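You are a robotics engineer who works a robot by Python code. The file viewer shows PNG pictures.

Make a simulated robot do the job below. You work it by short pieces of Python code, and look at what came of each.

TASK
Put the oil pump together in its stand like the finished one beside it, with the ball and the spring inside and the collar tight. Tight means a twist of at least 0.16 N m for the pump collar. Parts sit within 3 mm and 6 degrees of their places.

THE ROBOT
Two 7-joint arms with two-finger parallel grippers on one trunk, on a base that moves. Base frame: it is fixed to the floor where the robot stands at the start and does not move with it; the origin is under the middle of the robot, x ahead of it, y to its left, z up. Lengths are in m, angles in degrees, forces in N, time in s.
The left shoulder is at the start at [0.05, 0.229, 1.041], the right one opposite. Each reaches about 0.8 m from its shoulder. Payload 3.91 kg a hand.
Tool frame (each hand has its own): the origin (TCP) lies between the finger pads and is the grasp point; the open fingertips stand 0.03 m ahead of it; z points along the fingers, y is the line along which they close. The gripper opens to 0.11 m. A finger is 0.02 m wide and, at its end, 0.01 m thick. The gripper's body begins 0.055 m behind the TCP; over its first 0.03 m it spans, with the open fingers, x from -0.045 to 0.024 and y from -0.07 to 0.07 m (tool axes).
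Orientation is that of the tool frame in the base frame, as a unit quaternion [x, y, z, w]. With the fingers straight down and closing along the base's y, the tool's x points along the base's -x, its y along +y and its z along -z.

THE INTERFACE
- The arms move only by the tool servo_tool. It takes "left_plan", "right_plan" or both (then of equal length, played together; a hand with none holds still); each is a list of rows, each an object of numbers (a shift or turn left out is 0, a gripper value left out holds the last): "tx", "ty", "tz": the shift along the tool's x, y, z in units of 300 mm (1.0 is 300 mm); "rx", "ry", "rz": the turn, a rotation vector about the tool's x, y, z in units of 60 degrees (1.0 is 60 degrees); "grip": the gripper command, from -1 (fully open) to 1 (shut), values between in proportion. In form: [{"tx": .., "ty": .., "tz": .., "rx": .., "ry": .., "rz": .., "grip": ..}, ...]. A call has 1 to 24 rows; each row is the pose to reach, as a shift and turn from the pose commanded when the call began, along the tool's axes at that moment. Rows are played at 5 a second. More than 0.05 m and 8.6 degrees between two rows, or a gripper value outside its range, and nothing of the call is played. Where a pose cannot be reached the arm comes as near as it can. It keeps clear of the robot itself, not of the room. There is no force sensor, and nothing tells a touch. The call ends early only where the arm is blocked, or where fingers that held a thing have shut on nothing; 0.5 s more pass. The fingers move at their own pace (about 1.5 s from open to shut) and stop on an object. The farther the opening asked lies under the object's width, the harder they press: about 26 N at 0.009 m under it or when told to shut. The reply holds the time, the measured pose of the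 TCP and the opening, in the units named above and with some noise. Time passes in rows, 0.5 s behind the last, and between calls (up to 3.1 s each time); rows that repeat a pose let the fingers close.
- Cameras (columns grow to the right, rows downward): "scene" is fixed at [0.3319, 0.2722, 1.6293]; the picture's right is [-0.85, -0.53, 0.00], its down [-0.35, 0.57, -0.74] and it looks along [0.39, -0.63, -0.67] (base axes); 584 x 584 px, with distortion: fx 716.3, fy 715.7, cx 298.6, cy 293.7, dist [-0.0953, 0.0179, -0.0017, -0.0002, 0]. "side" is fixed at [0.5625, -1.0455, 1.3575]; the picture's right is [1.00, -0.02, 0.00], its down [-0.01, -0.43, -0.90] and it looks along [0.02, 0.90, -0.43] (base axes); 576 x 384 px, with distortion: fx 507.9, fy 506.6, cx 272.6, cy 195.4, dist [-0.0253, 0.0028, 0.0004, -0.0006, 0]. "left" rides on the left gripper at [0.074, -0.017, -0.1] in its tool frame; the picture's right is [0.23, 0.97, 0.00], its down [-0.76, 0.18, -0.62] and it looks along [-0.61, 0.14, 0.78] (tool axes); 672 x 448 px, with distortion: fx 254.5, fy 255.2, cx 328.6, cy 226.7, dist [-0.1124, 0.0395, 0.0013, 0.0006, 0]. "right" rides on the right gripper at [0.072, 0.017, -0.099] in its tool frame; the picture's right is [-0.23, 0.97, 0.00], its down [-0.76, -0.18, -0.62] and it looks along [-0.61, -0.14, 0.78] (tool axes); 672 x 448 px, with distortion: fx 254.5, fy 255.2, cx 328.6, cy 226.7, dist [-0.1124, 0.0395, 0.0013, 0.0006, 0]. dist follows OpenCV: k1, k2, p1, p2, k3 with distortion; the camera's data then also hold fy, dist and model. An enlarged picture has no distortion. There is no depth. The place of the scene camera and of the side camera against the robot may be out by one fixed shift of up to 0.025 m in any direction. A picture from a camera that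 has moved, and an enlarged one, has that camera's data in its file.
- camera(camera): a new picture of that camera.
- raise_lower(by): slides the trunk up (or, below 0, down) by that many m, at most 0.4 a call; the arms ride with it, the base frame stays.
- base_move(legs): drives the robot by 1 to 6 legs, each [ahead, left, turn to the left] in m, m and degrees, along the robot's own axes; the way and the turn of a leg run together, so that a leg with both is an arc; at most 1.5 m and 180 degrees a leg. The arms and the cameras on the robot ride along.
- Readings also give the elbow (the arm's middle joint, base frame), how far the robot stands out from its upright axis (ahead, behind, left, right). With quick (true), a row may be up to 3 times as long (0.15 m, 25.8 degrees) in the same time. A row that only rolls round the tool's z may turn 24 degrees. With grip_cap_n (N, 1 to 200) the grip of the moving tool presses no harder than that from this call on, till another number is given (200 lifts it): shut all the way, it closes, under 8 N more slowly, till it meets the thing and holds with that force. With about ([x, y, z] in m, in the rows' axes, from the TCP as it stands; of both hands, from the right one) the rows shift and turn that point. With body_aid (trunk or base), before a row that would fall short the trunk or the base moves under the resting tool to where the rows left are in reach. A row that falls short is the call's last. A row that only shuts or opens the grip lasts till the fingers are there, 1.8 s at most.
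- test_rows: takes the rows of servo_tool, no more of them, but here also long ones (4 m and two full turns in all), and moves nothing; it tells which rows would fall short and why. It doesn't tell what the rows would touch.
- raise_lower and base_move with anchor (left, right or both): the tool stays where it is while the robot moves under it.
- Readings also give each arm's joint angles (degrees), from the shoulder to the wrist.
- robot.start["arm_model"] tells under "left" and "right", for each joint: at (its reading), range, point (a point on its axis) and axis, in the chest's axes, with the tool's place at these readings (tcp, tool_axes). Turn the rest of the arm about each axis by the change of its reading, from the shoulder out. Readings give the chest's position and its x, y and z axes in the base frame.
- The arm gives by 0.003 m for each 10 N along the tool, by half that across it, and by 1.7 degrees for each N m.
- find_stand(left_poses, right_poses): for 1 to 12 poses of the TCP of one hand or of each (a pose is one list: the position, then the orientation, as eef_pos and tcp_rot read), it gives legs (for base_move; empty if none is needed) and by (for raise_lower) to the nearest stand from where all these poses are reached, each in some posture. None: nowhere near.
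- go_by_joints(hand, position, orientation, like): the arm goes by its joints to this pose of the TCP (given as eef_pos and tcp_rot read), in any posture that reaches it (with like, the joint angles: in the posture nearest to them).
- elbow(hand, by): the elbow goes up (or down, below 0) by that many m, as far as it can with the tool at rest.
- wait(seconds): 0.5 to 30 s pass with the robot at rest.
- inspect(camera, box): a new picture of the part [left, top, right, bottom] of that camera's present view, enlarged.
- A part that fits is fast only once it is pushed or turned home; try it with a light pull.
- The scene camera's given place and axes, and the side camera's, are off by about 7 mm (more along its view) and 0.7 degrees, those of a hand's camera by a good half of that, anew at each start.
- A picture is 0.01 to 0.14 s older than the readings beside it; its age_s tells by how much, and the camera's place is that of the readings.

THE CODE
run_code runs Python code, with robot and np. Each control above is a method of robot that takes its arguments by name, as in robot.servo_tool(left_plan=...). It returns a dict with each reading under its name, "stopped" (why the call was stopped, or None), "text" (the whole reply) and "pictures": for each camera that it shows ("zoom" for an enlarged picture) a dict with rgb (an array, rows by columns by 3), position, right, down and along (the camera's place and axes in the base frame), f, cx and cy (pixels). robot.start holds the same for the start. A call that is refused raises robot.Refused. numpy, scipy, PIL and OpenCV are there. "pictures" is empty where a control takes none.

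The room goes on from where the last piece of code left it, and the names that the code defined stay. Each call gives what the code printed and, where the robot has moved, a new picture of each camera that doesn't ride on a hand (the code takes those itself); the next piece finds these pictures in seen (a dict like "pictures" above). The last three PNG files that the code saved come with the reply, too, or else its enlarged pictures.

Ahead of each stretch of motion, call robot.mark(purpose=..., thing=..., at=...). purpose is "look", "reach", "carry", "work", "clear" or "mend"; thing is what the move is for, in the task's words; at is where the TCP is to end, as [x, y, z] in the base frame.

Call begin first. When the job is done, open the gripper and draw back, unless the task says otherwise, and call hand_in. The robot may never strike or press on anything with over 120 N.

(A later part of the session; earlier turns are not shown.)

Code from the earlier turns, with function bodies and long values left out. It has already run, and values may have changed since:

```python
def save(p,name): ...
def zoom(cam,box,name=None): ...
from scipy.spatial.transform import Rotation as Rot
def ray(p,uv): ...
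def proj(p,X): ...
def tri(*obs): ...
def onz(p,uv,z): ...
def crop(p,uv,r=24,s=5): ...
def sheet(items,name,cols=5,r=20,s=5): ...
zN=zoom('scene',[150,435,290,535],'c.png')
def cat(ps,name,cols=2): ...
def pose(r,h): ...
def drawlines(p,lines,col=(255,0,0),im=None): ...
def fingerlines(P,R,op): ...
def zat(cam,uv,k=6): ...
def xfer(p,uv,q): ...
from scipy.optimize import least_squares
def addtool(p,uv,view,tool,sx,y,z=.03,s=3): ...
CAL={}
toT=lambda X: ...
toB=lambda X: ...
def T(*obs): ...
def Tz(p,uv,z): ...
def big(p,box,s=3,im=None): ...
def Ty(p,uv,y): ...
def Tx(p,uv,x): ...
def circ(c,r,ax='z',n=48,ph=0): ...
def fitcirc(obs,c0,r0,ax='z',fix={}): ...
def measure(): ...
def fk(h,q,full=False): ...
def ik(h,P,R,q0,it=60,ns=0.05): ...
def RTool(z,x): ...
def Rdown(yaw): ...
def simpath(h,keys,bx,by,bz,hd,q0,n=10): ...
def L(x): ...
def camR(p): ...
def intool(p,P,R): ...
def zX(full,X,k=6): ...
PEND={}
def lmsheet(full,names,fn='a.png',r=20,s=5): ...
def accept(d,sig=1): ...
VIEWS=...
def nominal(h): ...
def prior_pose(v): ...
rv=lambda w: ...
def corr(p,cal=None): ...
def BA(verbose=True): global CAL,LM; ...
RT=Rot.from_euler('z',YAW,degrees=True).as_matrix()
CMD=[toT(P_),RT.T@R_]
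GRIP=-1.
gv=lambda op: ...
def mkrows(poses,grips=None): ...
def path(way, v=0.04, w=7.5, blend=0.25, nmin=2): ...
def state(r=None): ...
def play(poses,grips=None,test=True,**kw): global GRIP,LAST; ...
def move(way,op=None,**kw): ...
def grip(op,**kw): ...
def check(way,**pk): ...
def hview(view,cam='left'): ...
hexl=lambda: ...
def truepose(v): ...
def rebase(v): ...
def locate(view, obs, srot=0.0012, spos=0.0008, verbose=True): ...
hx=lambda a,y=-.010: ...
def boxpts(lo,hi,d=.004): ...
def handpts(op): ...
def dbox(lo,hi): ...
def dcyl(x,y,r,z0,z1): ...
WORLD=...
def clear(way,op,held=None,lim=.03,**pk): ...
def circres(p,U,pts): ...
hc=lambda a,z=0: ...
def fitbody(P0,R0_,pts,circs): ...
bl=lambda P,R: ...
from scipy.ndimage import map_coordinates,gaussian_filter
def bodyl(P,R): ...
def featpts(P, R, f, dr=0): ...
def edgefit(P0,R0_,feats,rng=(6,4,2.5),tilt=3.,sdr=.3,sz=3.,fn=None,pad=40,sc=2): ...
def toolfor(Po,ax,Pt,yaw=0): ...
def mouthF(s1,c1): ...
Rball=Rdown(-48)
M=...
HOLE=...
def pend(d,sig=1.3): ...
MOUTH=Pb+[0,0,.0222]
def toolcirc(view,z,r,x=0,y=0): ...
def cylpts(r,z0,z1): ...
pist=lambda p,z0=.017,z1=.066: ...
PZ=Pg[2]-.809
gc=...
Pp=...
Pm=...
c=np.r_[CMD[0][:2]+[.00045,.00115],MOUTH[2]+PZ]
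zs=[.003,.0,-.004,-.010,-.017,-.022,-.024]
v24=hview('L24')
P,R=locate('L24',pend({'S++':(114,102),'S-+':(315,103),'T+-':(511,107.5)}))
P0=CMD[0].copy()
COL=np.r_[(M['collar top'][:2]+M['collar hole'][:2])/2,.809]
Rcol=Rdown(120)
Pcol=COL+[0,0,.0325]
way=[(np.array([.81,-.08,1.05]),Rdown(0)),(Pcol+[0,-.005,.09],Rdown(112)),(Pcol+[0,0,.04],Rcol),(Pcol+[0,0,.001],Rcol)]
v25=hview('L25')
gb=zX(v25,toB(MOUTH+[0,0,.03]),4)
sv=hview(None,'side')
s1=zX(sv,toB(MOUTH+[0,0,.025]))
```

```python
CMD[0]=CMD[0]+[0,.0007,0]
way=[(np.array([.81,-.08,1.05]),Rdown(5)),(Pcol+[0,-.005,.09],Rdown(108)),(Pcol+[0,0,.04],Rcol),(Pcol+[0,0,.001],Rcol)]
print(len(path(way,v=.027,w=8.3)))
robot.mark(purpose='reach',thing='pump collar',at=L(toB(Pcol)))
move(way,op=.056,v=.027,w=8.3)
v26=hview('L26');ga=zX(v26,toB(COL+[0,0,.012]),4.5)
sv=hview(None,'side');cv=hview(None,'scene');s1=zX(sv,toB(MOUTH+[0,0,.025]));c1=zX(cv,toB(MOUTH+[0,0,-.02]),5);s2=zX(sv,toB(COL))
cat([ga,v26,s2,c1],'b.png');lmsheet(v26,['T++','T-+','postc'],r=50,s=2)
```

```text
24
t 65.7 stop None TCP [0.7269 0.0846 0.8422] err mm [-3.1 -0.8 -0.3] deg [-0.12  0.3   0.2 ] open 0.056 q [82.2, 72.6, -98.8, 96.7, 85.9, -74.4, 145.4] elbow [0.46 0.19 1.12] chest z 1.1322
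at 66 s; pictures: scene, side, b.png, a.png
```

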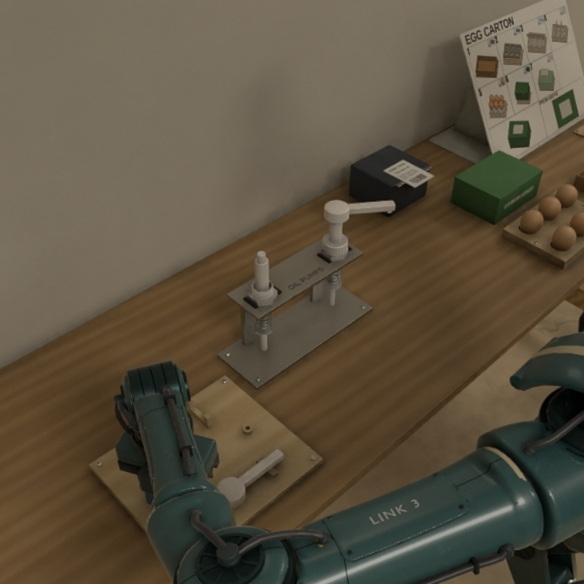

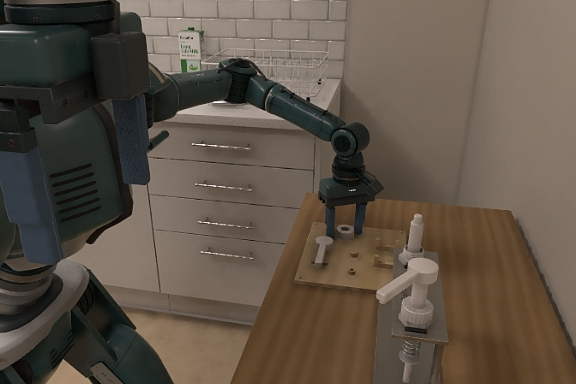

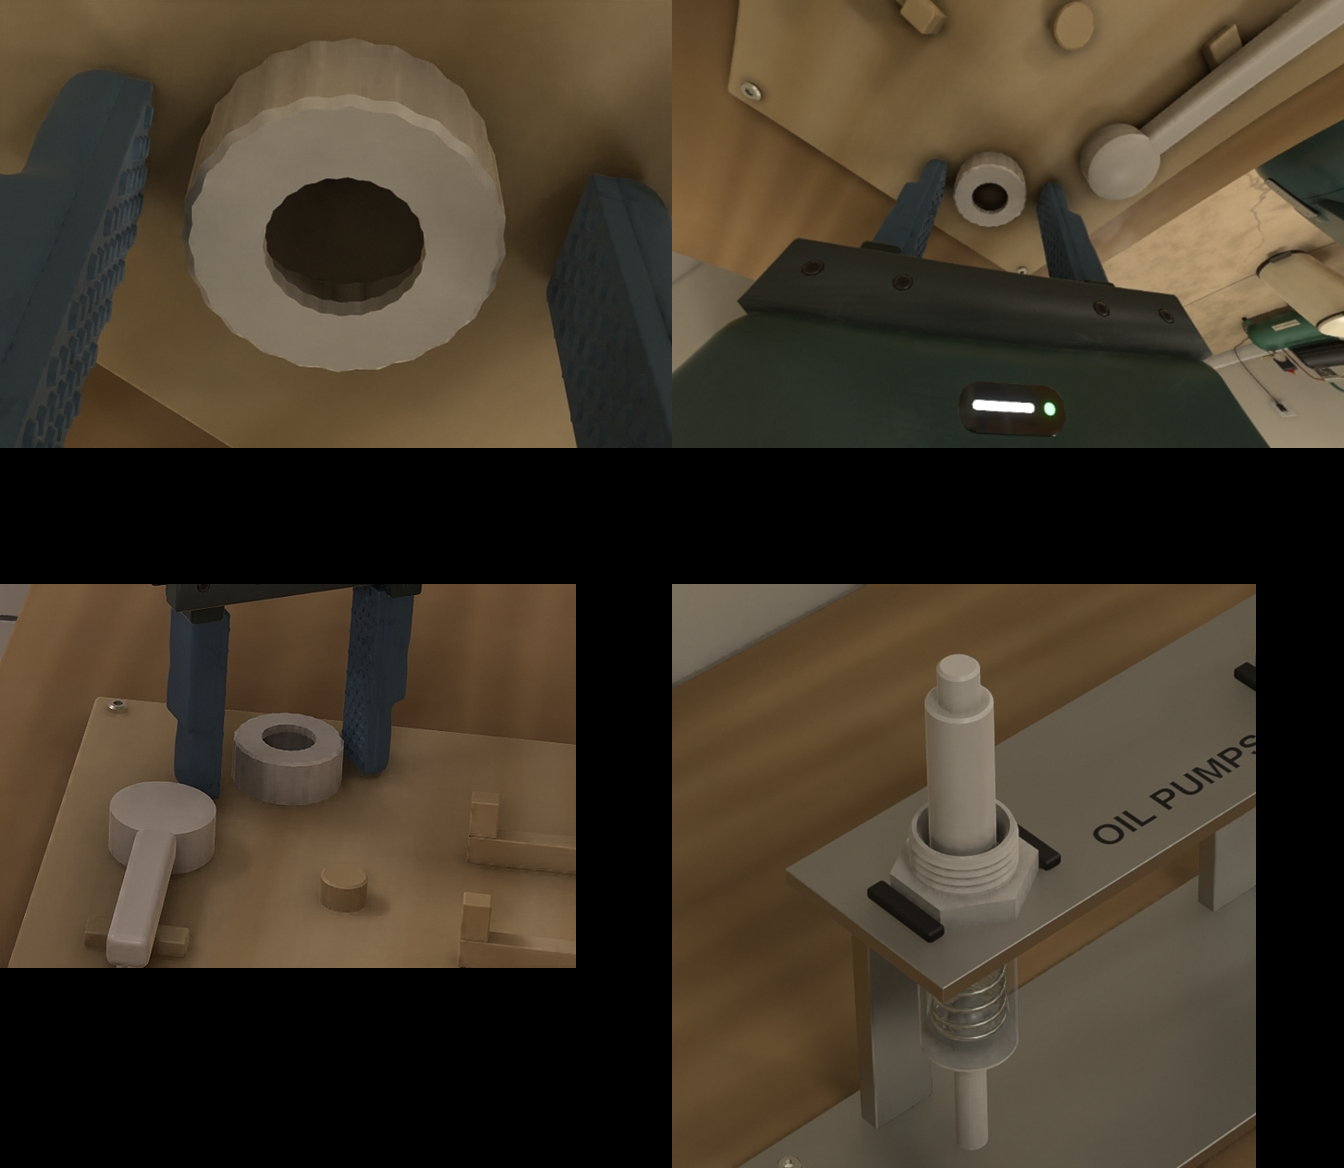

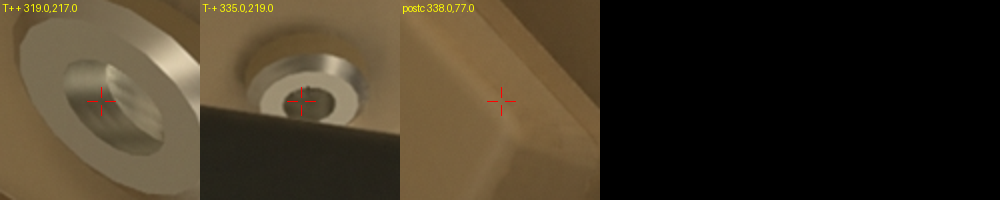

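```python
P,R=locate('L26',pend({'T++':(114,108),'T-+':(309.5,105)})+pend({'postc':(517,140)},5))
Pc,Rc=edgefit(COL+[0,0,.0168],np.eye(3),[('arc',ga,.01,0,-180,180),('arc',s2,.01,0,-180,180),('arc',zN,.01,0,-180,180)],rng=(5,3,2),tilt=.01,fn='a.png')
print('collar in tool',R.T@(Pc-P)*1000)
Pc1,_=edgefit(Pc,np.eye(3),[('arc',ga,.01,0,-180,180)],rng=(3,2),tilt=.01,sz=.01);print('hand cam only',R.T@(Pc1-P)*1000)
Pp,Rp=edgefit(np.r_[MOUTH[:2],.9235],np.eye(3),[('cyl',s1,.0096,.034,.068,(1,-1)),('cyl',c1,.0096,.038,.068,(1,-1)),('arc',s1,.0053,.0841,130,230),('arc',c1,.0053,.0841,130,230)],rng=(5,3,2),fn='b.png')
print('piston top',Pp+Rp[:,2]*.084,(Pp+Rp[:,2]*.084-MOUTH)*1000)
Pm,_=edgefit(MOUTH,np.eye(3),[('arc',c1,.01325,0,-80,80),('arc',s1,.01325,0,-80,80)],rng=(3,2),tilt=.01,sdr=.02,sz=.02);print((Pm-MOUTH)*1000)
ca=zX(cv,toB(HOLE-[0,0,.05]));cb=zX(cv,toB(HOLE-[0,.15,.05]))
cat([np.array(big(p,(200,200,400,400),3,drawlines(corr(p),[circ(HOLE-[0,dy,z],.0113) for z in(.051,)]))) for p,dy in((ca,0),(cb,.15))],'c.png')
```

```text
L26 true [0.7279 0.0842 0.8414] true-cmd [-2.01 -1.2  -1.06] [-0.08  0.31  0.26] res [ 0.3  0.7 -0.7  0.2  0.2 -2.5  0.7 -0.1 -0.1  0.2  0.3  0.4]
fit [0.7299 0.0851 0.8259] axis [ 0. -0.  1.] dr {0.01: -0.09} rms [0.46, 0.2, 0.37]
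collar in tool [ 0.2422 -2.2391 15.5398]
fit [0.7299 0.0851 0.8259] axis [ 0. -0.  1.] dr {0.01: -0.08} rms [0.37]
hand cam only [ 0.2774 -2.2093 15.5399]
fit [ 0.856  -0.179   0.9221] axis [ 0.0002 -0.0018  1.    ] dr {0.0053: -0.02, 0.0096: 0.07} rms [0.04, 0.15, 0.03, 0.03]
piston top [ 0.856  -0.1792  1.0061] [-0.4558  0.7725 58.9181]
fit [ 0.8562 -0.1797  0.9472] axis [-0. -0.  1.] dr {0.01325: 0.01} rms [0.21, 0.2]
[-0.2173  0.1997 -0.007 ]
at 66 s; pictures: a.png, b.png, c.png
```

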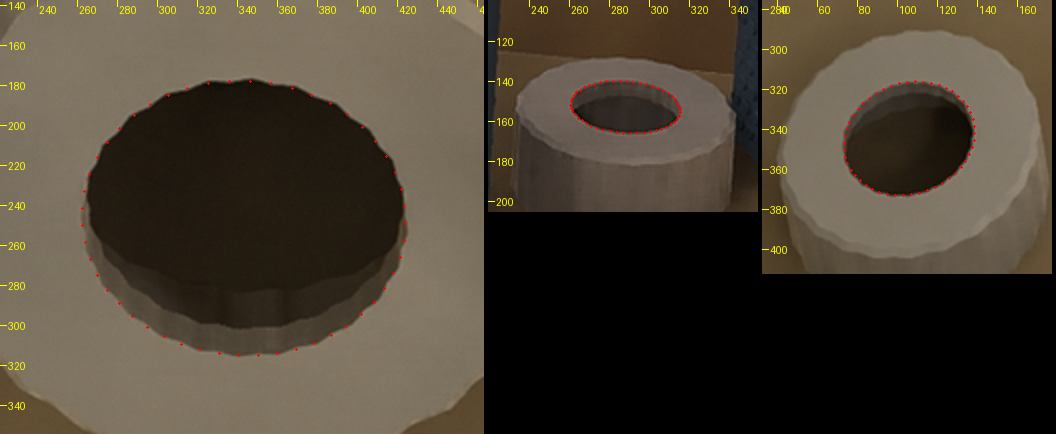

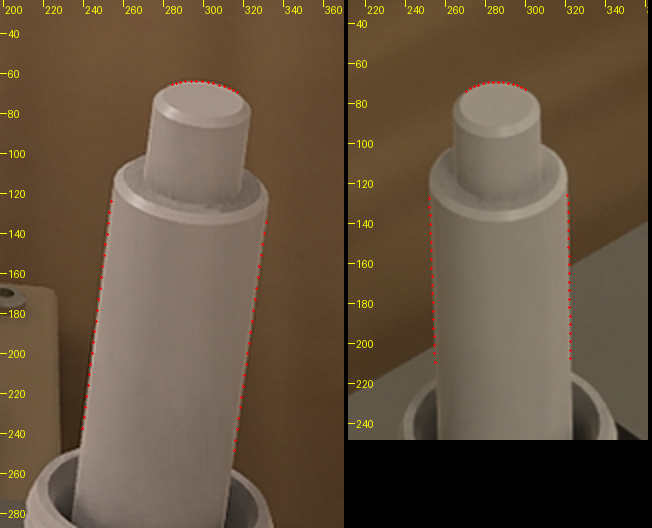

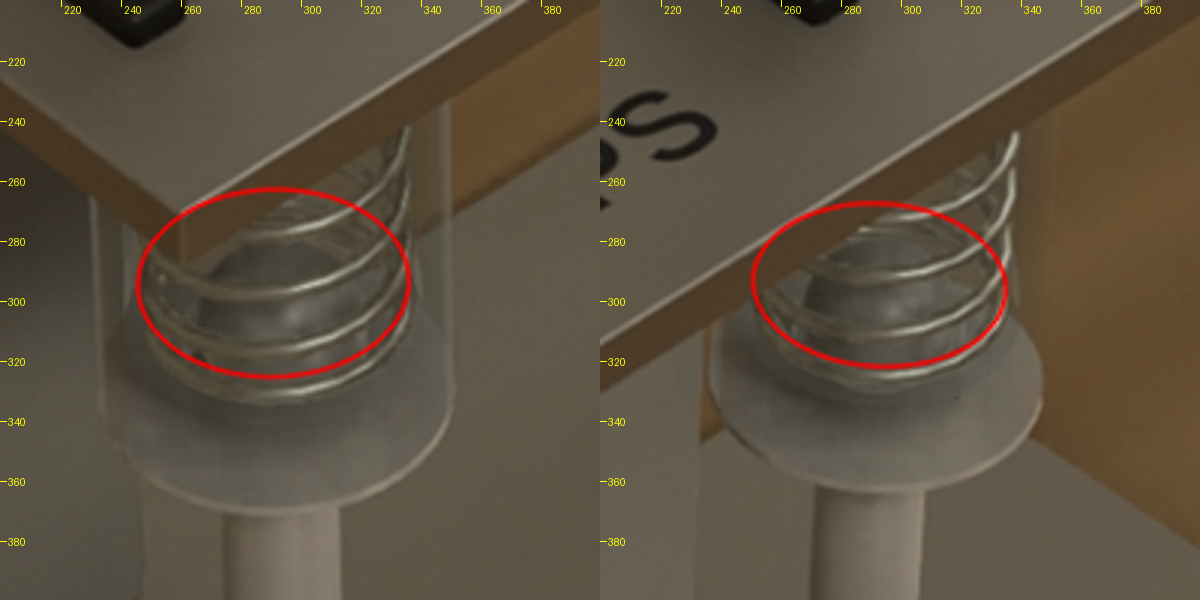

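```python
MOUTH=Pm.copy();PTOP=Pp+Rp[:,2]*.084
rebase('L26');Pg=np.r_[Pc[:2],P[2]]
play([(Pg,Rcol),(Pg,Rcol)],[gv(.05),gv(.033)])
v27=hview('L27');ga=zX(v27,toB(COL+[0,0,.012]),4.5)
def collar_in_tool(view,p,z=.0155,fn=None,free=False):
    P,R=CAL.get('pose_'+view) or prior_pose(VIEWS[view]);P=toT(P);R=RT.T@R
    Ru=R@np.diag([1.,-1,-1])
    X,Rx=edgefit(P+R@[0,0,z],Ru,[('arc',p,.00992,0,-180,180)],rng=(9,5,3,2),tilt=3 if free else .01,sz=.01,sdr=.1,fn=fn)
    c=R.T@(X-P);print('collar in tool',c*1000);return c
cT=collar_in_tool('L27',ga)
del WORLD['collar']
CZ=Pg[2]-.809;print(CZ)
Pab=PTOP+[0,0,CZ+.004]
way=[(Pg+[0,0,.07],Rcol),(np.array([.79,-.04,1.03]),Rcol),(Pab+[0,0,.025],Rcol),(Pab,Rcol)]
clear(way,.04,cylpts(.02,.0155,CZ),v=.02);check(way,v=.02)
save(ga,'a.png')
```

```text
t 66.4 stop None TCP [0.7305 0.0856 0.8411] err mm [ 0.6  0.5 -0.3] deg [ 0.32 -0.13 -0.37] open 0.0386 q [82.2, 72.3, -98.8, 96.3, 85.5, -74.3, 144.9] elbow [0.46 0.19 1.11] chest z 1.1322
fit [0.7313 0.0853 0.8255] axis [-0.0015 -0.005   1.    ] dr {0.00992: -0.02} rms [0.39]
collar in tool [ 0.2855 -0.1368 15.4995]
0.03243605986180653
{'fing-table': (15.8, 0.01), 'fing-tray': (4.8, 0.01), 'fing-head': (21.7, 0.01), 'held-table': (13.4, 0.01), 'held-tray': (2.4, 0.01), 'held-piston': (7.2, 1.0), 'fing-piston': (8.8, 1.0)}
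24 rows: every row is in reach
at 66 s; pictures: scene, side, a.png
```

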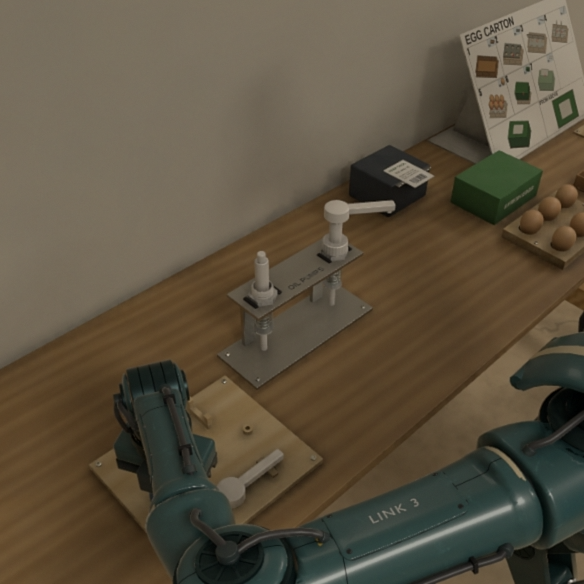

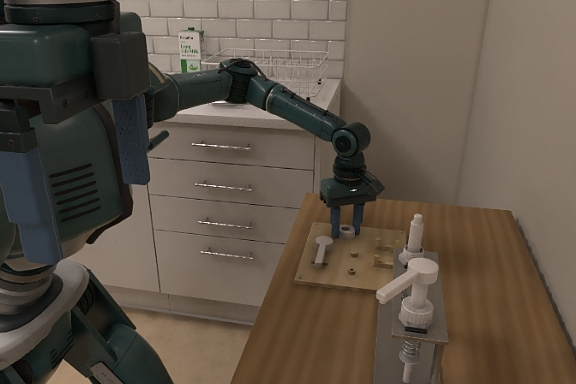

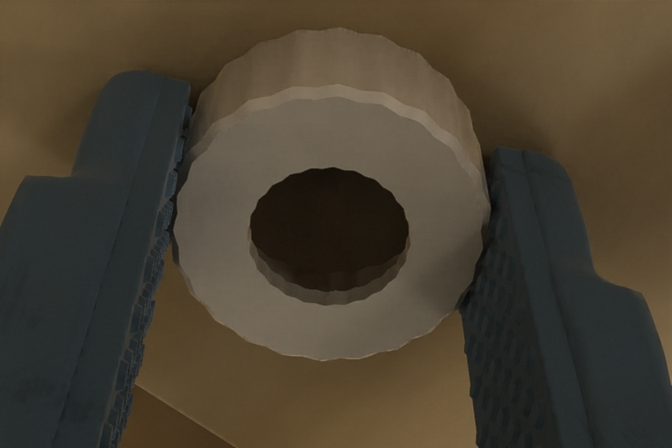

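```python
CMD[1]=rv(np.radians([.13,-.07,-.2]))@CMD[1];CMD[0]=CMD[0]+[.0008,.0003,0]
Pab=PTOP+[0,0,.0155]
way=[(CMD[0]+[0,0,.07],Rcol),(np.array([.79,-.04,1.03]),Rcol),(Pab+[0,0,.05],Rcol),(Pab,Rcol)]
ps=path(way,v=.021);print(len(ps),[(p-Pab).round(4) for p,_ in ps[-6:]])
robot.mark(purpose='carry',thing='pump collar',at=L(toB(MOUTH+[0,0,.026])))
play(ps,[gv(.033)]*len(ps))
v28=hview('L28');ga=zX(v28,toB(PTOP),4.5)
sv=hview(None,'side');s1=zX(sv,toB(MOUTH+[0,0,.04]))
cat([ga,s1,v28],'b.png');lmsheet(v28,['S++','S-+','T+-','T--','S--'],r=50,s=2)
```

```text
24 [array([-0.016 ,  0.0337,  0.0399]), array([-0.0076,  0.0161,  0.045 ]), array([-0.0019,  0.0041,  0.0421]), array([-0.    ,  0.    ,  0.0276]), array([0.    , 0.    , 0.0073]), array([0., 0., 0.])]
t 71.7 stop None TCP [ 0.8556 -0.1766  1.0229] err mm [-0.4  2.6  1.3] deg [-0.03 -0.36  0.2 ] open 0.0386 q [99.1, 26.7, -90.1, 71.2, 96.2, -96.0, 165.3] elbow [0.63 0.02 1.18] chest z 1.1321
at 72 s; pictures: scene, side, b.png, a.png
```

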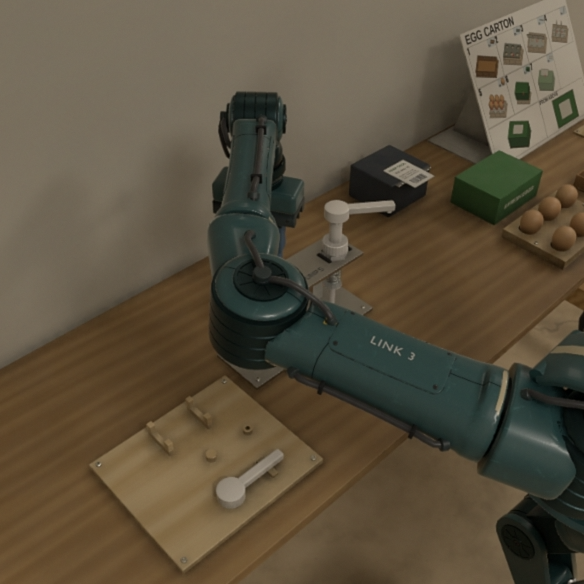

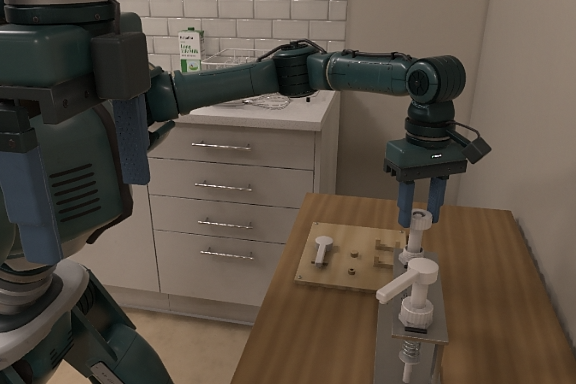

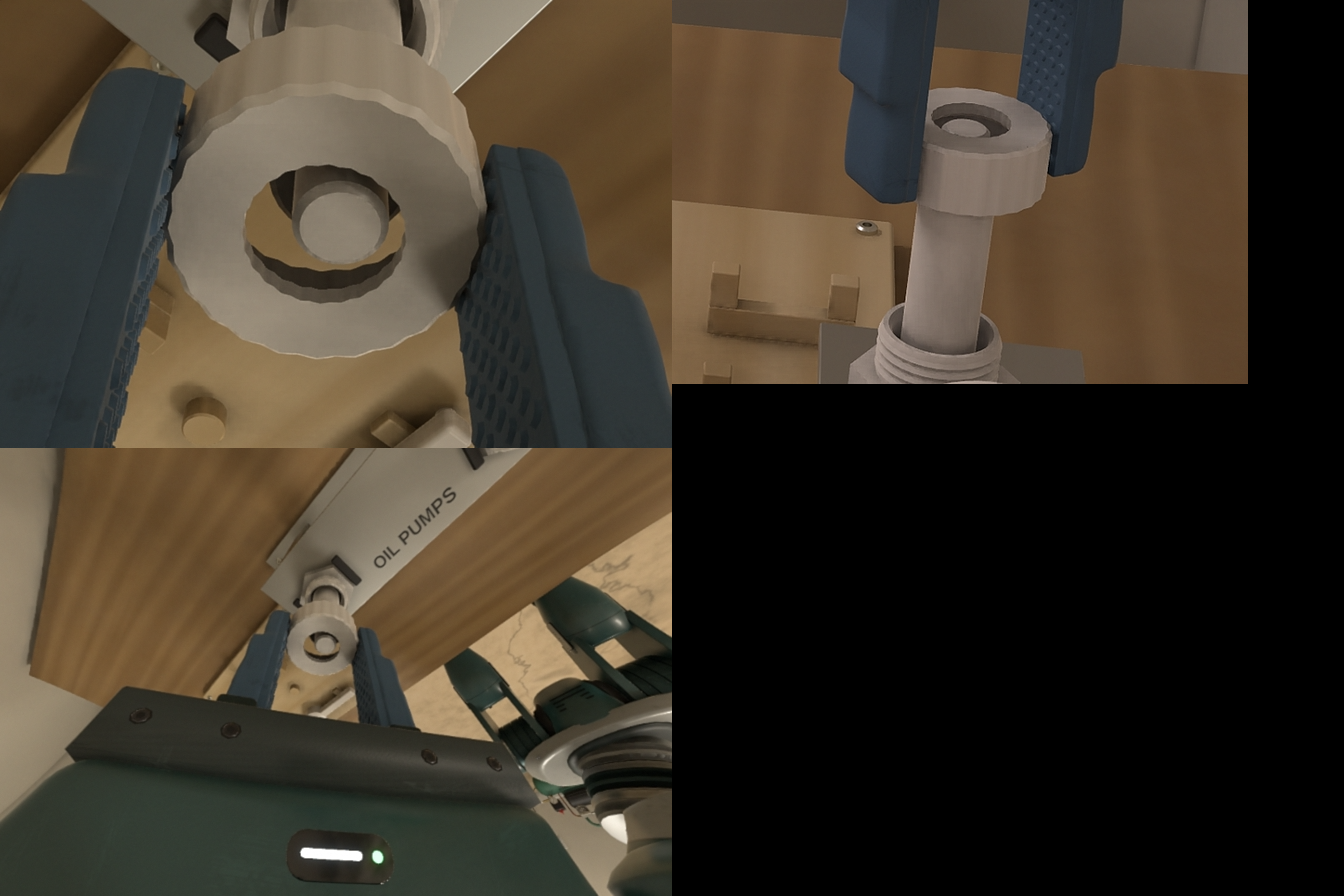

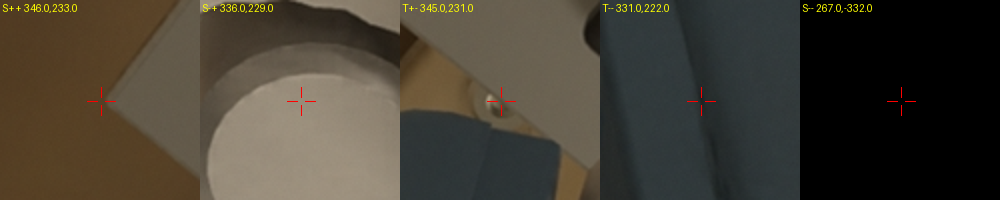

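```python
P,R=locate('L28',pend({'S++':(104,100)})+pend({'T+-':(497,106)},2)+[(PTOP,ga,(341,227),1.5)])
Pc,Rc=edgefit(P+R@cT,np.eye(3),[('arc',ga,.00992,0,-180,180),('arc',s1,.00992,0,-180,180)],rng=(4,3,2),tilt=.3,sdr=.1,fn='a.png')
Pp,Rp=edgefit(PTOP,np.eye(3),[('cyl',s1,.00967,-.05,-.03,(1,-1)),('arc',ga,.0053,0,-180,180),('arc',s1,.0053,0,120,240)],rng=(3,2),tilt=.3,sdr=.1,fn='b.png')
print((Pc-Pp)*1000,(Pp-PTOP)*1000,(Pc-P-R@cT)*1000,R[:,2])
```

```text
L28 true [ 0.8567 -0.1771  1.0229] true-cmd [0.68 2.03 1.28] [-0.15 -0.33  0.21] res [-0.1  0.5  1.2 -1.2 -0.5 -0.1  0.3  0.4 -0.4 -0.6  0.3  0.2]
fit [ 0.8572 -0.1776  1.0079] axis [-0.0024  0.0035  1.    ] dr {0.00992: -0.05} rms [0.31, 0.21]
fit [ 0.856  -0.1792  1.0064] axis [ 0.0001 -0.0006  1.    ] dr {0.0053: -0.26, 0.00967: 0.01} rms [0.03, 0.44, 0.06]
[1.1968 1.5728 1.5105] [0.0151 0.0103 0.2581] [ 0.1763 -0.2318  0.4831] [ 0.0058 -0.0026 -1.    ]
at 72 s; pictures: a.png, b.png
```

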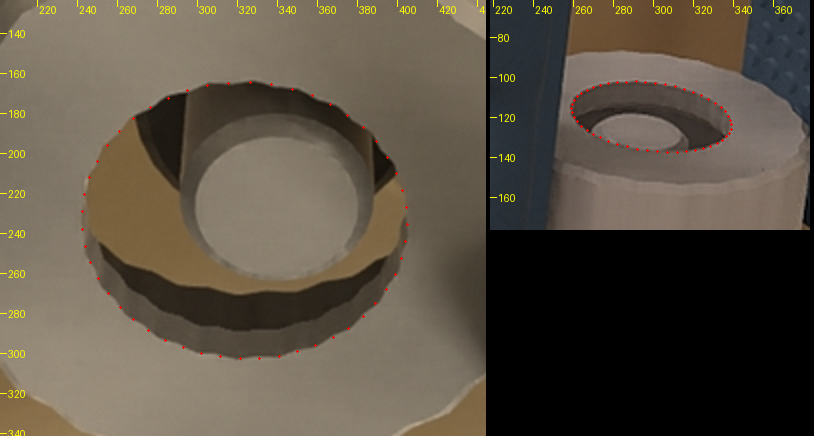

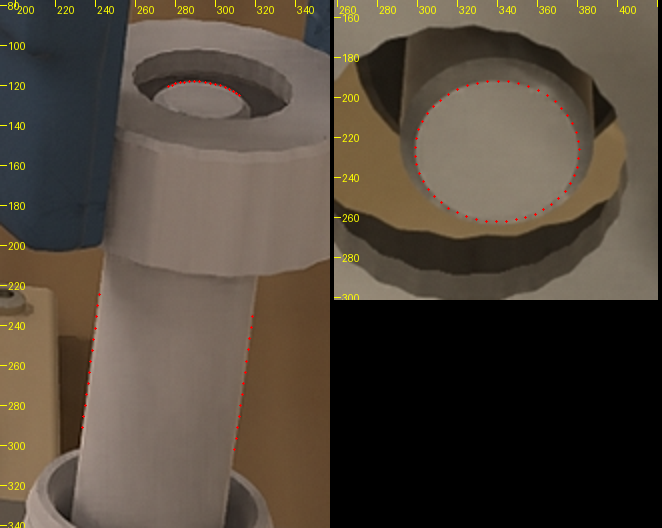

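```python
rebase('L28');cT=np.array([.0003,-.0001,.0153]);CMD[0]=Pc-CMD[1]@cT
def colpose(xy,ztop,yaw):
    R=Rdown(yaw);return np.r_[xy[0],xy[1],ztop]-R@cT,R
zs=[1.005,1.001,.997,.993,.986,.977,.970,.9655,.9635]
ps=[colpose(PTOP[:2]+(MOUTH-PTOP)[:2]*np.clip((.995-z)/.02,0,1),z,120) for z in zs]
robot.mark(purpose='carry',thing='pump collar',at=L(toB(ps[-1][0])))
play(ps,[gv(.033)]*len(ps))
NV=29
def colcheck(z,fn='b.png'):
    global NV,vv,ga,s1,sv
    NV+=1;n=f'L{NV}';vv=hview(n);P,R=prior_pose(VIEWS[n]);ga=zoom('left',[245,135,395,235]);ga.update(cam='left',view=n,tool=vv['tool'])
    sv=hview(None,'side');s1=zX(sv,toB(MOUTH+[0,0,.025]))
    cat([ga,drawlines(corr(s1),[circ(np.r_[MOUTH[:2],z],.0193),circ(PTOP,.005)]),vv],fn)
    return n
n=colcheck(.9635);lmsheet(vv,['S++','S-+','T+-'],r=50,s=2)
```

```text
t 73.8 stop None TCP [ 0.855  -0.1792  0.9779] err mm [-1.   0.3 -0.9] deg [-0.12  0.3  -0.37] open 0.0386 q [94.6, 27.0, -91.0, 72.3, 93.9, -92.5, 165.4] elbow [0.63 0.02 1.16] chest z 1.1321
at 74 s; pictures: scene, side, b.png, a.png
```

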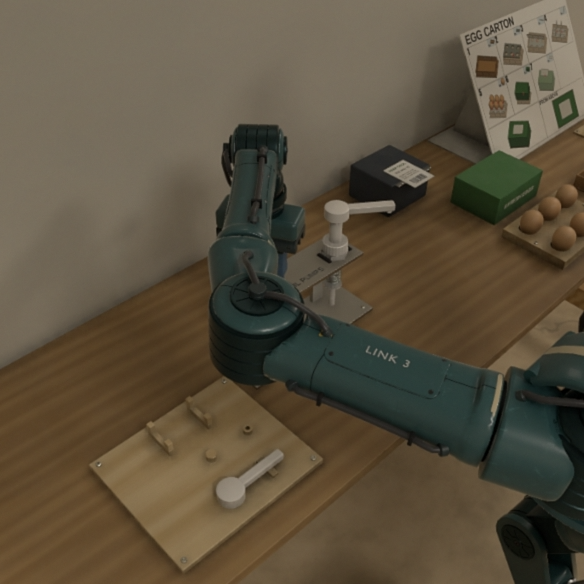

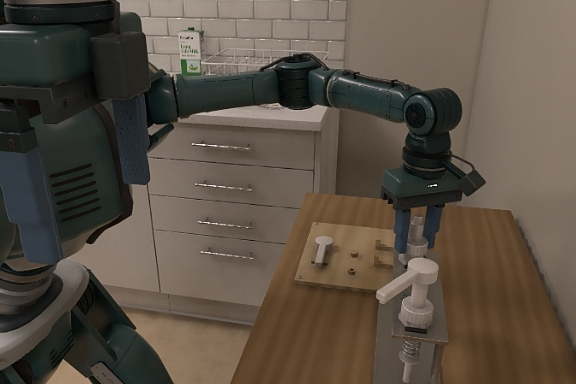

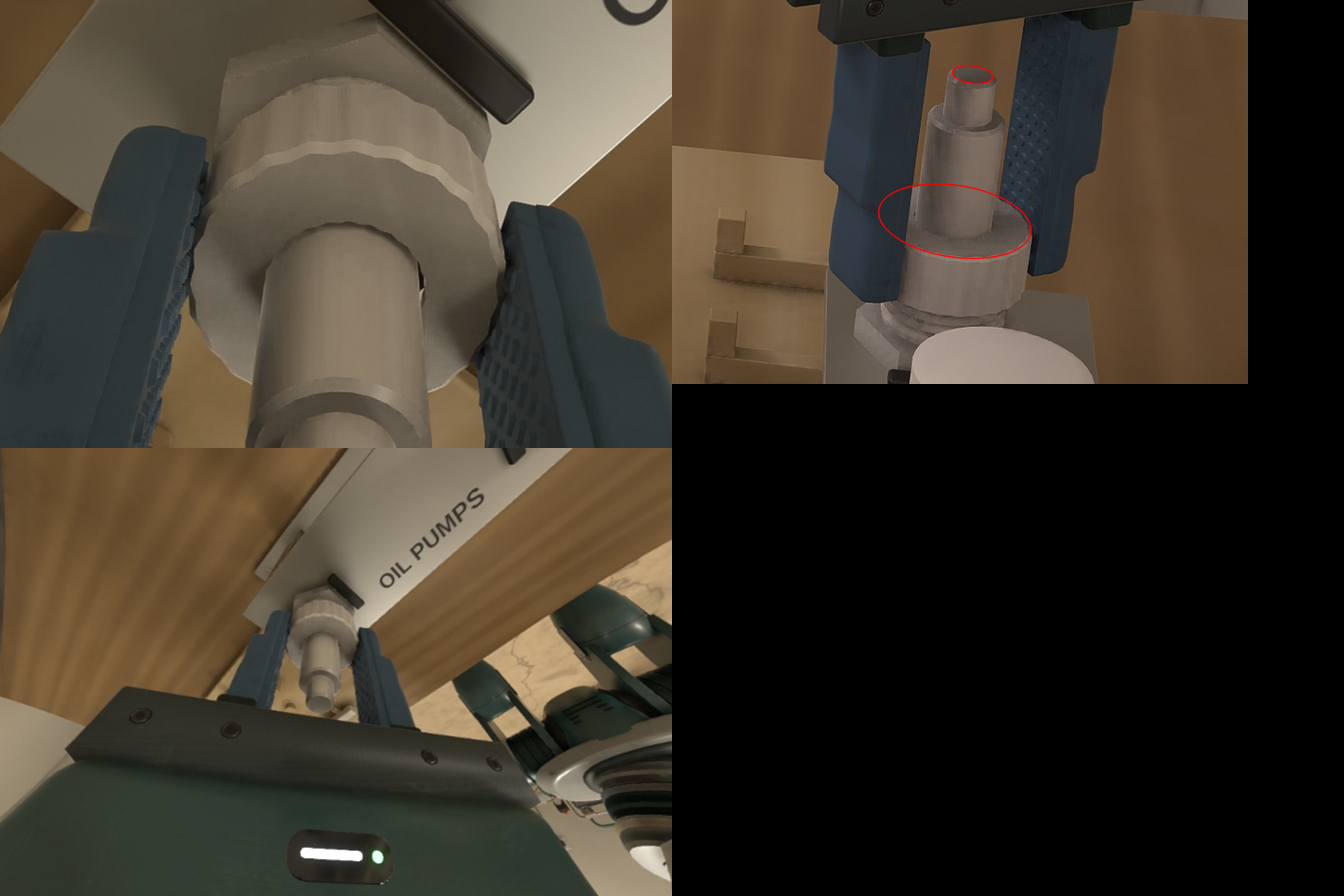

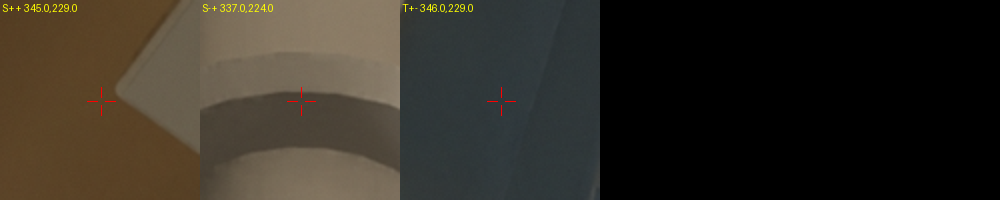

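```python
SC={k:toT(LM[k]) for k in('S++','S+-','S-+','S--')}
def autoloc(full,fn=None,verbose=True):
    view=full['view'];P0,R0_=prior_pose(VIEWS[view]);CAL.pop('pose_'+view,None);o=VIEWS[view]['op']/2
    X=[];Tn=[]
    for a,b in(('S++','S+-'),('S-+','S--'),('S++','S-+')):
        d=SC[b]-SC[a];l=np.linalg.norm(d)
        for s in np.arange(.003,min(l-.002,.125),.003): X.append(SC[a]+d/l*s);Tn.append(d/l)
    X=np.array(X);Tn=np.array(Tn);q=corr(full);uv=proj(q,toB(X));c=toT(q['position'])
    ok=(uv[:,0]>15)&(uv[:,0]<655)&(uv[:,1]>12)&(uv[:,1]<232+(uv[:,0]-120)*.145)&((toB(X)-q['position'])@q['along']>.03)
    occ=[dcyl(MOUTH[0],MOUTH[1],.0225,.926,max(.95,toT(P0)[2]-.012)),dcyl(MOUTH[0],MOUTH[1],.01,.926,1.007),dcyl(.857,-.33,.0225,.926,1.012)]
    fo=[dbox((-.012,o,-.06),(.012,o+.02,.031)),dbox((-.012,-o-.02,-.06),(.012,-o,.031))]
    for i in np.where(ok)[0]:
        Y=X[i]+(c-X[i])*np.linspace(0,1,120)[:,None];Yt=(toB(Y)-P0)@R0_
        if min(f(Y).min() for f in occ)<.002 or min(f(Yt).min() for f in fo)<.002: ok[i]=False
    idx=list(np.where(ok)[0]);groups=[]
    while idx:
        near=[i for i in idx if abs(uv[i,0]-uv[idx[0],0])<70 and abs(uv[i,1]-uv[idx[0],1])<45]
        p=zX(full,toB(X[near].mean(0)),4);u=proj(corr(p),toB(X[idx]));g=[i for i,w in zip(idx,u) if 15<w[0]<657 and 15<w[1]<433]
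        if g: groups.append((p,np.array(g),gaussian_filter(np.asarray(p['rgb'],float),(1,1,0))))
        idx=[i for i in idx[1:] if i not in g]
    cal=dict(CAL);x=np.zeros(6)
    def model(x):
        cal['pose_'+view]=(P0+x[:3]*.0008,rv(x[3:]*.0015)@R0_);out=[]
        for p,g,_ in groups:
            q=corr(p,cal);u=proj(q,toB(X[g]));t=proj(q,toB(X[g]+Tn[g]*1e-4))-u;t/=np.linalg.norm(t,axis=1)[:,None];out.append((u,np.stack([-t[:,1],t[:,0]],1)))
        return out
    for r_ in(10,5,3):
        E=[];s=np.arange(-r_,r_+.01,.2)
        for (p,g,im),(u,n) in zip(groups,model(x)):
            pts=u[:,None]+n[:,None]*s[None,:,None]
            samp=lambda q: np.stack([map_coordinates(im[...,c],[q[...,1],q[...,0]],order=1,mode='nearest') for c in range(3)],-1)
            G=np.linalg.norm(samp(pts+n[:,None])-samp(pts-n[:,None]),axis=-1)*np.exp(-.5*(s/(1.5*r_))**2)
            E.append((u+n*s[G.argmax(1)][:,None],n,np.clip(G.max(1)/6,0,1)))
        res=lambda x: np.concatenate([w*((u-e)*n).sum(1)/2 for (u,_),(e,n,w) in zip(model(x),E)]+[x])
        sol=least_squares(res,x,loss='soft_l1');x=sol.x
    out=model(x);CAL['pose_'+view]=cal['pose_'+view];P,R=truepose(view);cm=VIEWS[view]['cmd']
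    if verbose: print(view,'n',ok.sum(),'true',P.round(4),'true-cmd',((P-cm[0])*1000).round(2),np.degrees(Rot.from_matrix(R@cm[1].T).as_rotvec()).round(2),'med px',(2*np.median(np.abs(sol.fun[:-6]))).round(2),'prior',x.round(1))
    return P,R
P,R=autoloc(vv);print('collar top vs mouth',(P+R@cT-MOUTH)*1000)
def colside(z,fn=None):
    X,_=edgefit(np.r_[MOUTH[:2],z],np.eye(3),[('cyl',s1,.00967,.975-z,.99-z,(1,-1)),('arc',s1,.005,PTOP[2]-z,120,240)],rng=(4,3,2),tilt=.01,sdr=.05,fn=fn);print('piston',(X-np.r_[MOUTH[:2],z])*1000)
colside(.9635)
print(pend({'S++':(113,91)})[0][2],proj(corr(PEND['S++'][0]),LM['S++']))
```

```text
L30 n 59 true [ 0.8554 -0.1798  0.9781] true-cmd [-0.56 -0.23 -0.67] [-0.13  0.3  -0.43] med px 0.21 prior [ 0.1 -0.   0.8 -0.   0.  -1.2]
collar top vs mouth [-0.6449 -0.2679 15.6553]
fit [ 0.8539 -0.207   0.9773] axis [-0.  0.  1.] dr {0.005: -0.0, 0.00967: 0.03} rms [0.19, 0.21]
piston [ -2.31   -27.2872  13.7571]
(np.float64(351.0), np.float64(224.0)) [[347.4991 228.244 ]]
at 74 s; pictures: 315_zoom.png, 316_zoom.png, 317_zoom.png
```

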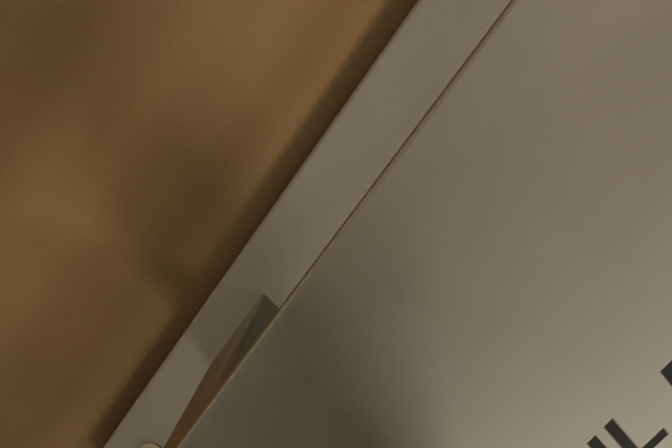

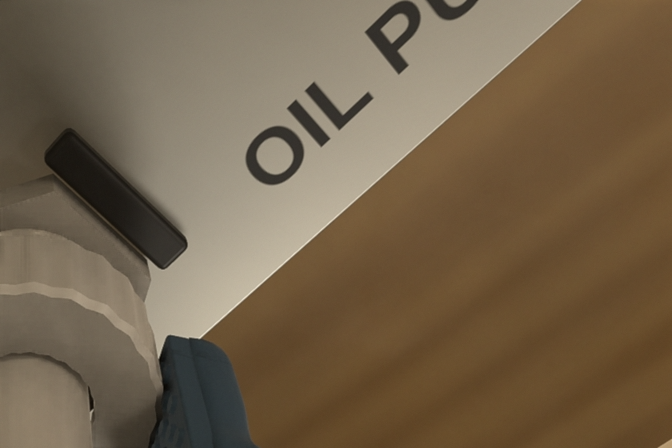

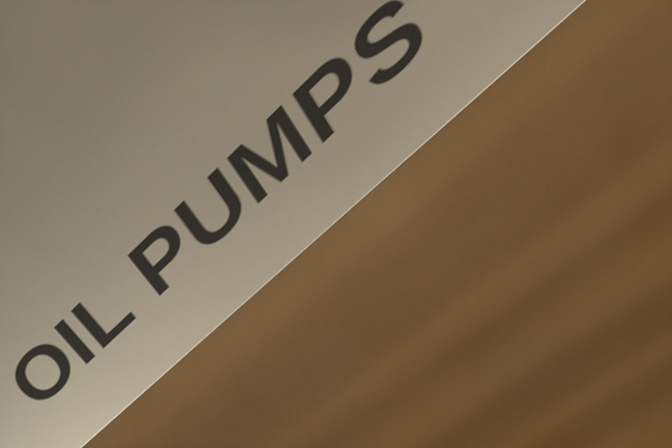

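```python
def soft_rebase(view,kp=(1,1,1),kr=.6):
    P,R=truepose(view);CMD[0]=CMD[0]+np.array(kp)*(P-CMD[0]);CMD[1]=rv(kr*Rot.from_matrix(R@CMD[1].T).as_rotvec())@CMD[1]
soft_rebase(n,(.8,.8,1))
ZC=MOUTH[2]+.01565
def coldown(dz,steps=2):
    global ZC
    ps=[colpose(MOUTH,ZC-dz*(i+1)/steps,YW) for i in range(steps)];ZC-=dz
    robot.mark(purpose='work',thing='pump collar',at=L(toB(ps[-1][0])))
    play(ps,[GRIP]*len(ps))
def report():
    global n,P,R
    n=colcheck(ZC);P,R=autoloc(vv);print('cmd top',round((ZC-MOUTH[2])*1000,2),'collar top vs mouth',((P+R@cT-MOUTH)*1000).round(2))
YW=120;coldown(.003);report()
```

```text
t 74.5 stop None TCP [ 0.8561 -0.1802  0.976 ] err mm [ 0.1 -0.6  0.9] deg [0.26 0.02 0.04] open 0.0386 q [94.4, 27.0, -91.2, 72.6, 93.4, -92.1, 166.1] elbow [0.63 0.02 1.15] chest z 1.1322
L31 n 55 true [ 0.8557 -0.1805  0.9749] true-cmd [-0.31 -0.95 -0.2 ] [0.22 0.04 0.02] med px 0.39 prior [-1.4  0.2 -1.3  0.1 -0.  -0.8]
cmd top 12.65 collar top vs mouth [-0.32 -0.89 12.45]
at 74 s; pictures: scene, side, b.png
```

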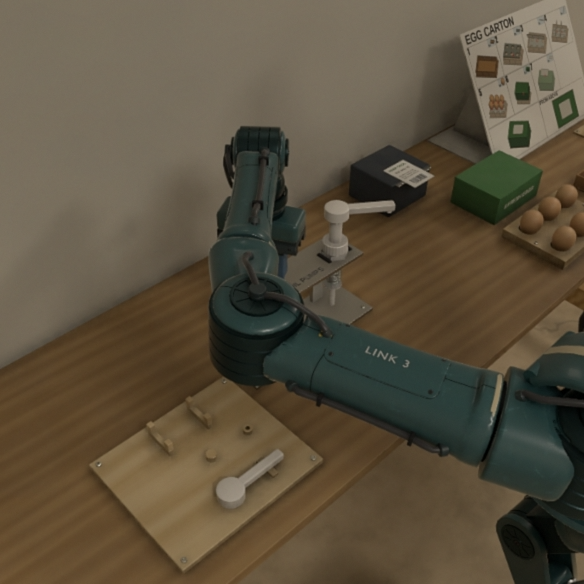

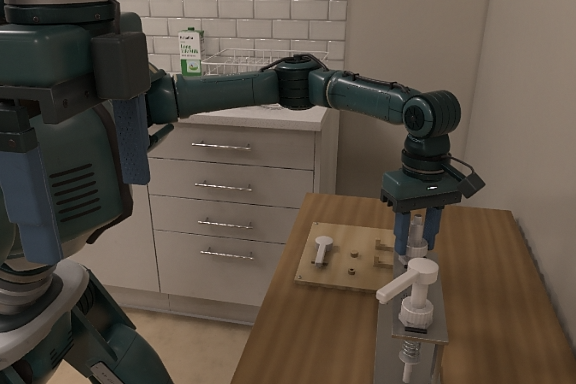

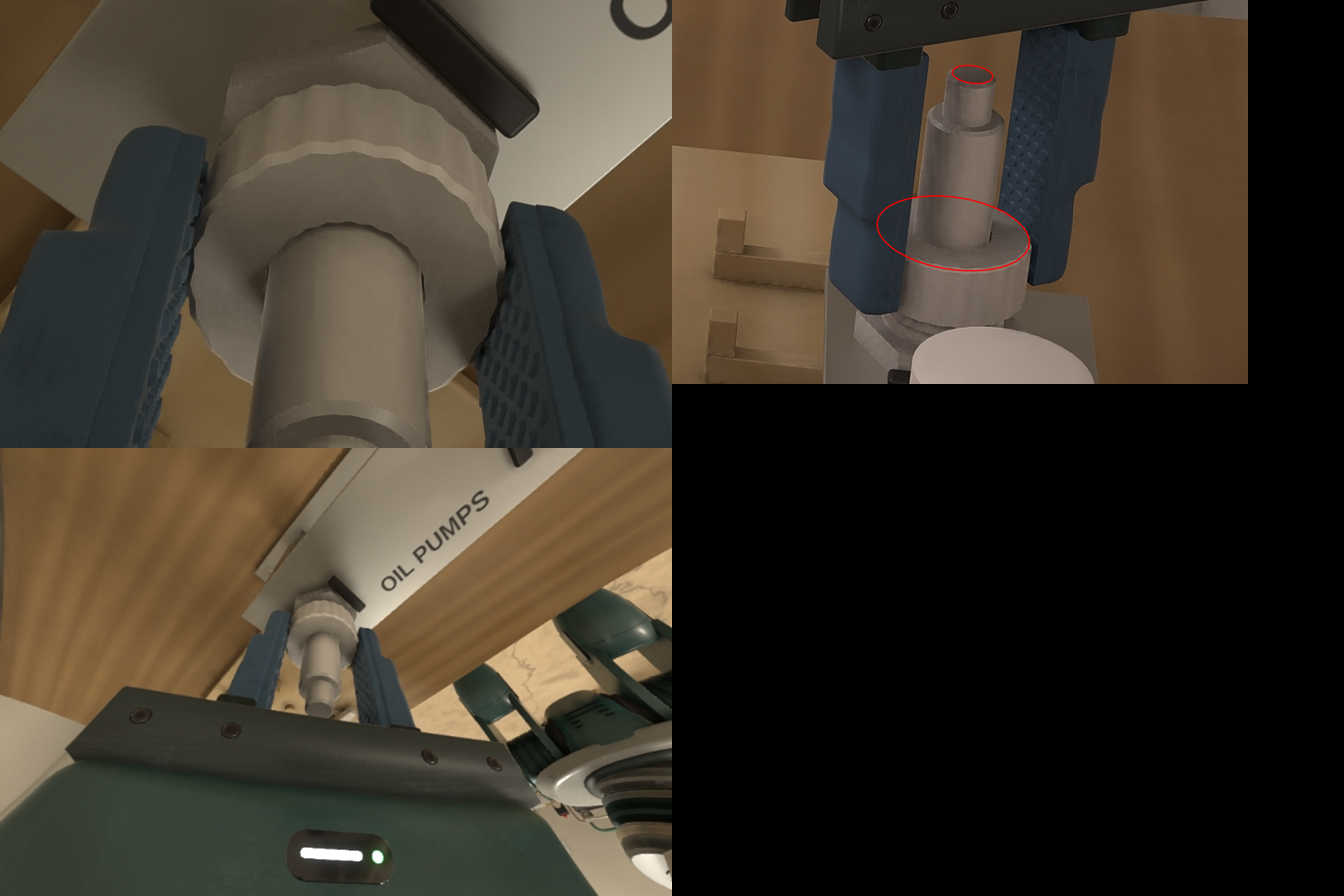

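```python
soft_rebase(n,(.6,.6,0),.4)
coldown(.004);report()
```

```text
t 75.0 stop None TCP [ 0.8561 -0.1803  0.9759] err mm [ 0.1 -0.7  4.8] deg [ 0.32 -0.13  0.04] open 0.0386 q [94.3, 26.9, -91.1, 72.5, 93.3, -92.1, 166.0] elbow [0.63 0.02 1.15] chest z 1.1323
L32 n 54 true [ 0.8556 -0.1806  0.9751] true-cmd [-0.39 -1.03  3.97] [ 0.27 -0.06 -0.03] med px 0.35 prior [-1.6  0.2 -1.   0.1  0.  -1.3]
cmd top 8.65 collar top vs mouth [-0.38 -0.96 12.62]
at 75 s; pictures: scene, side, b.png
```

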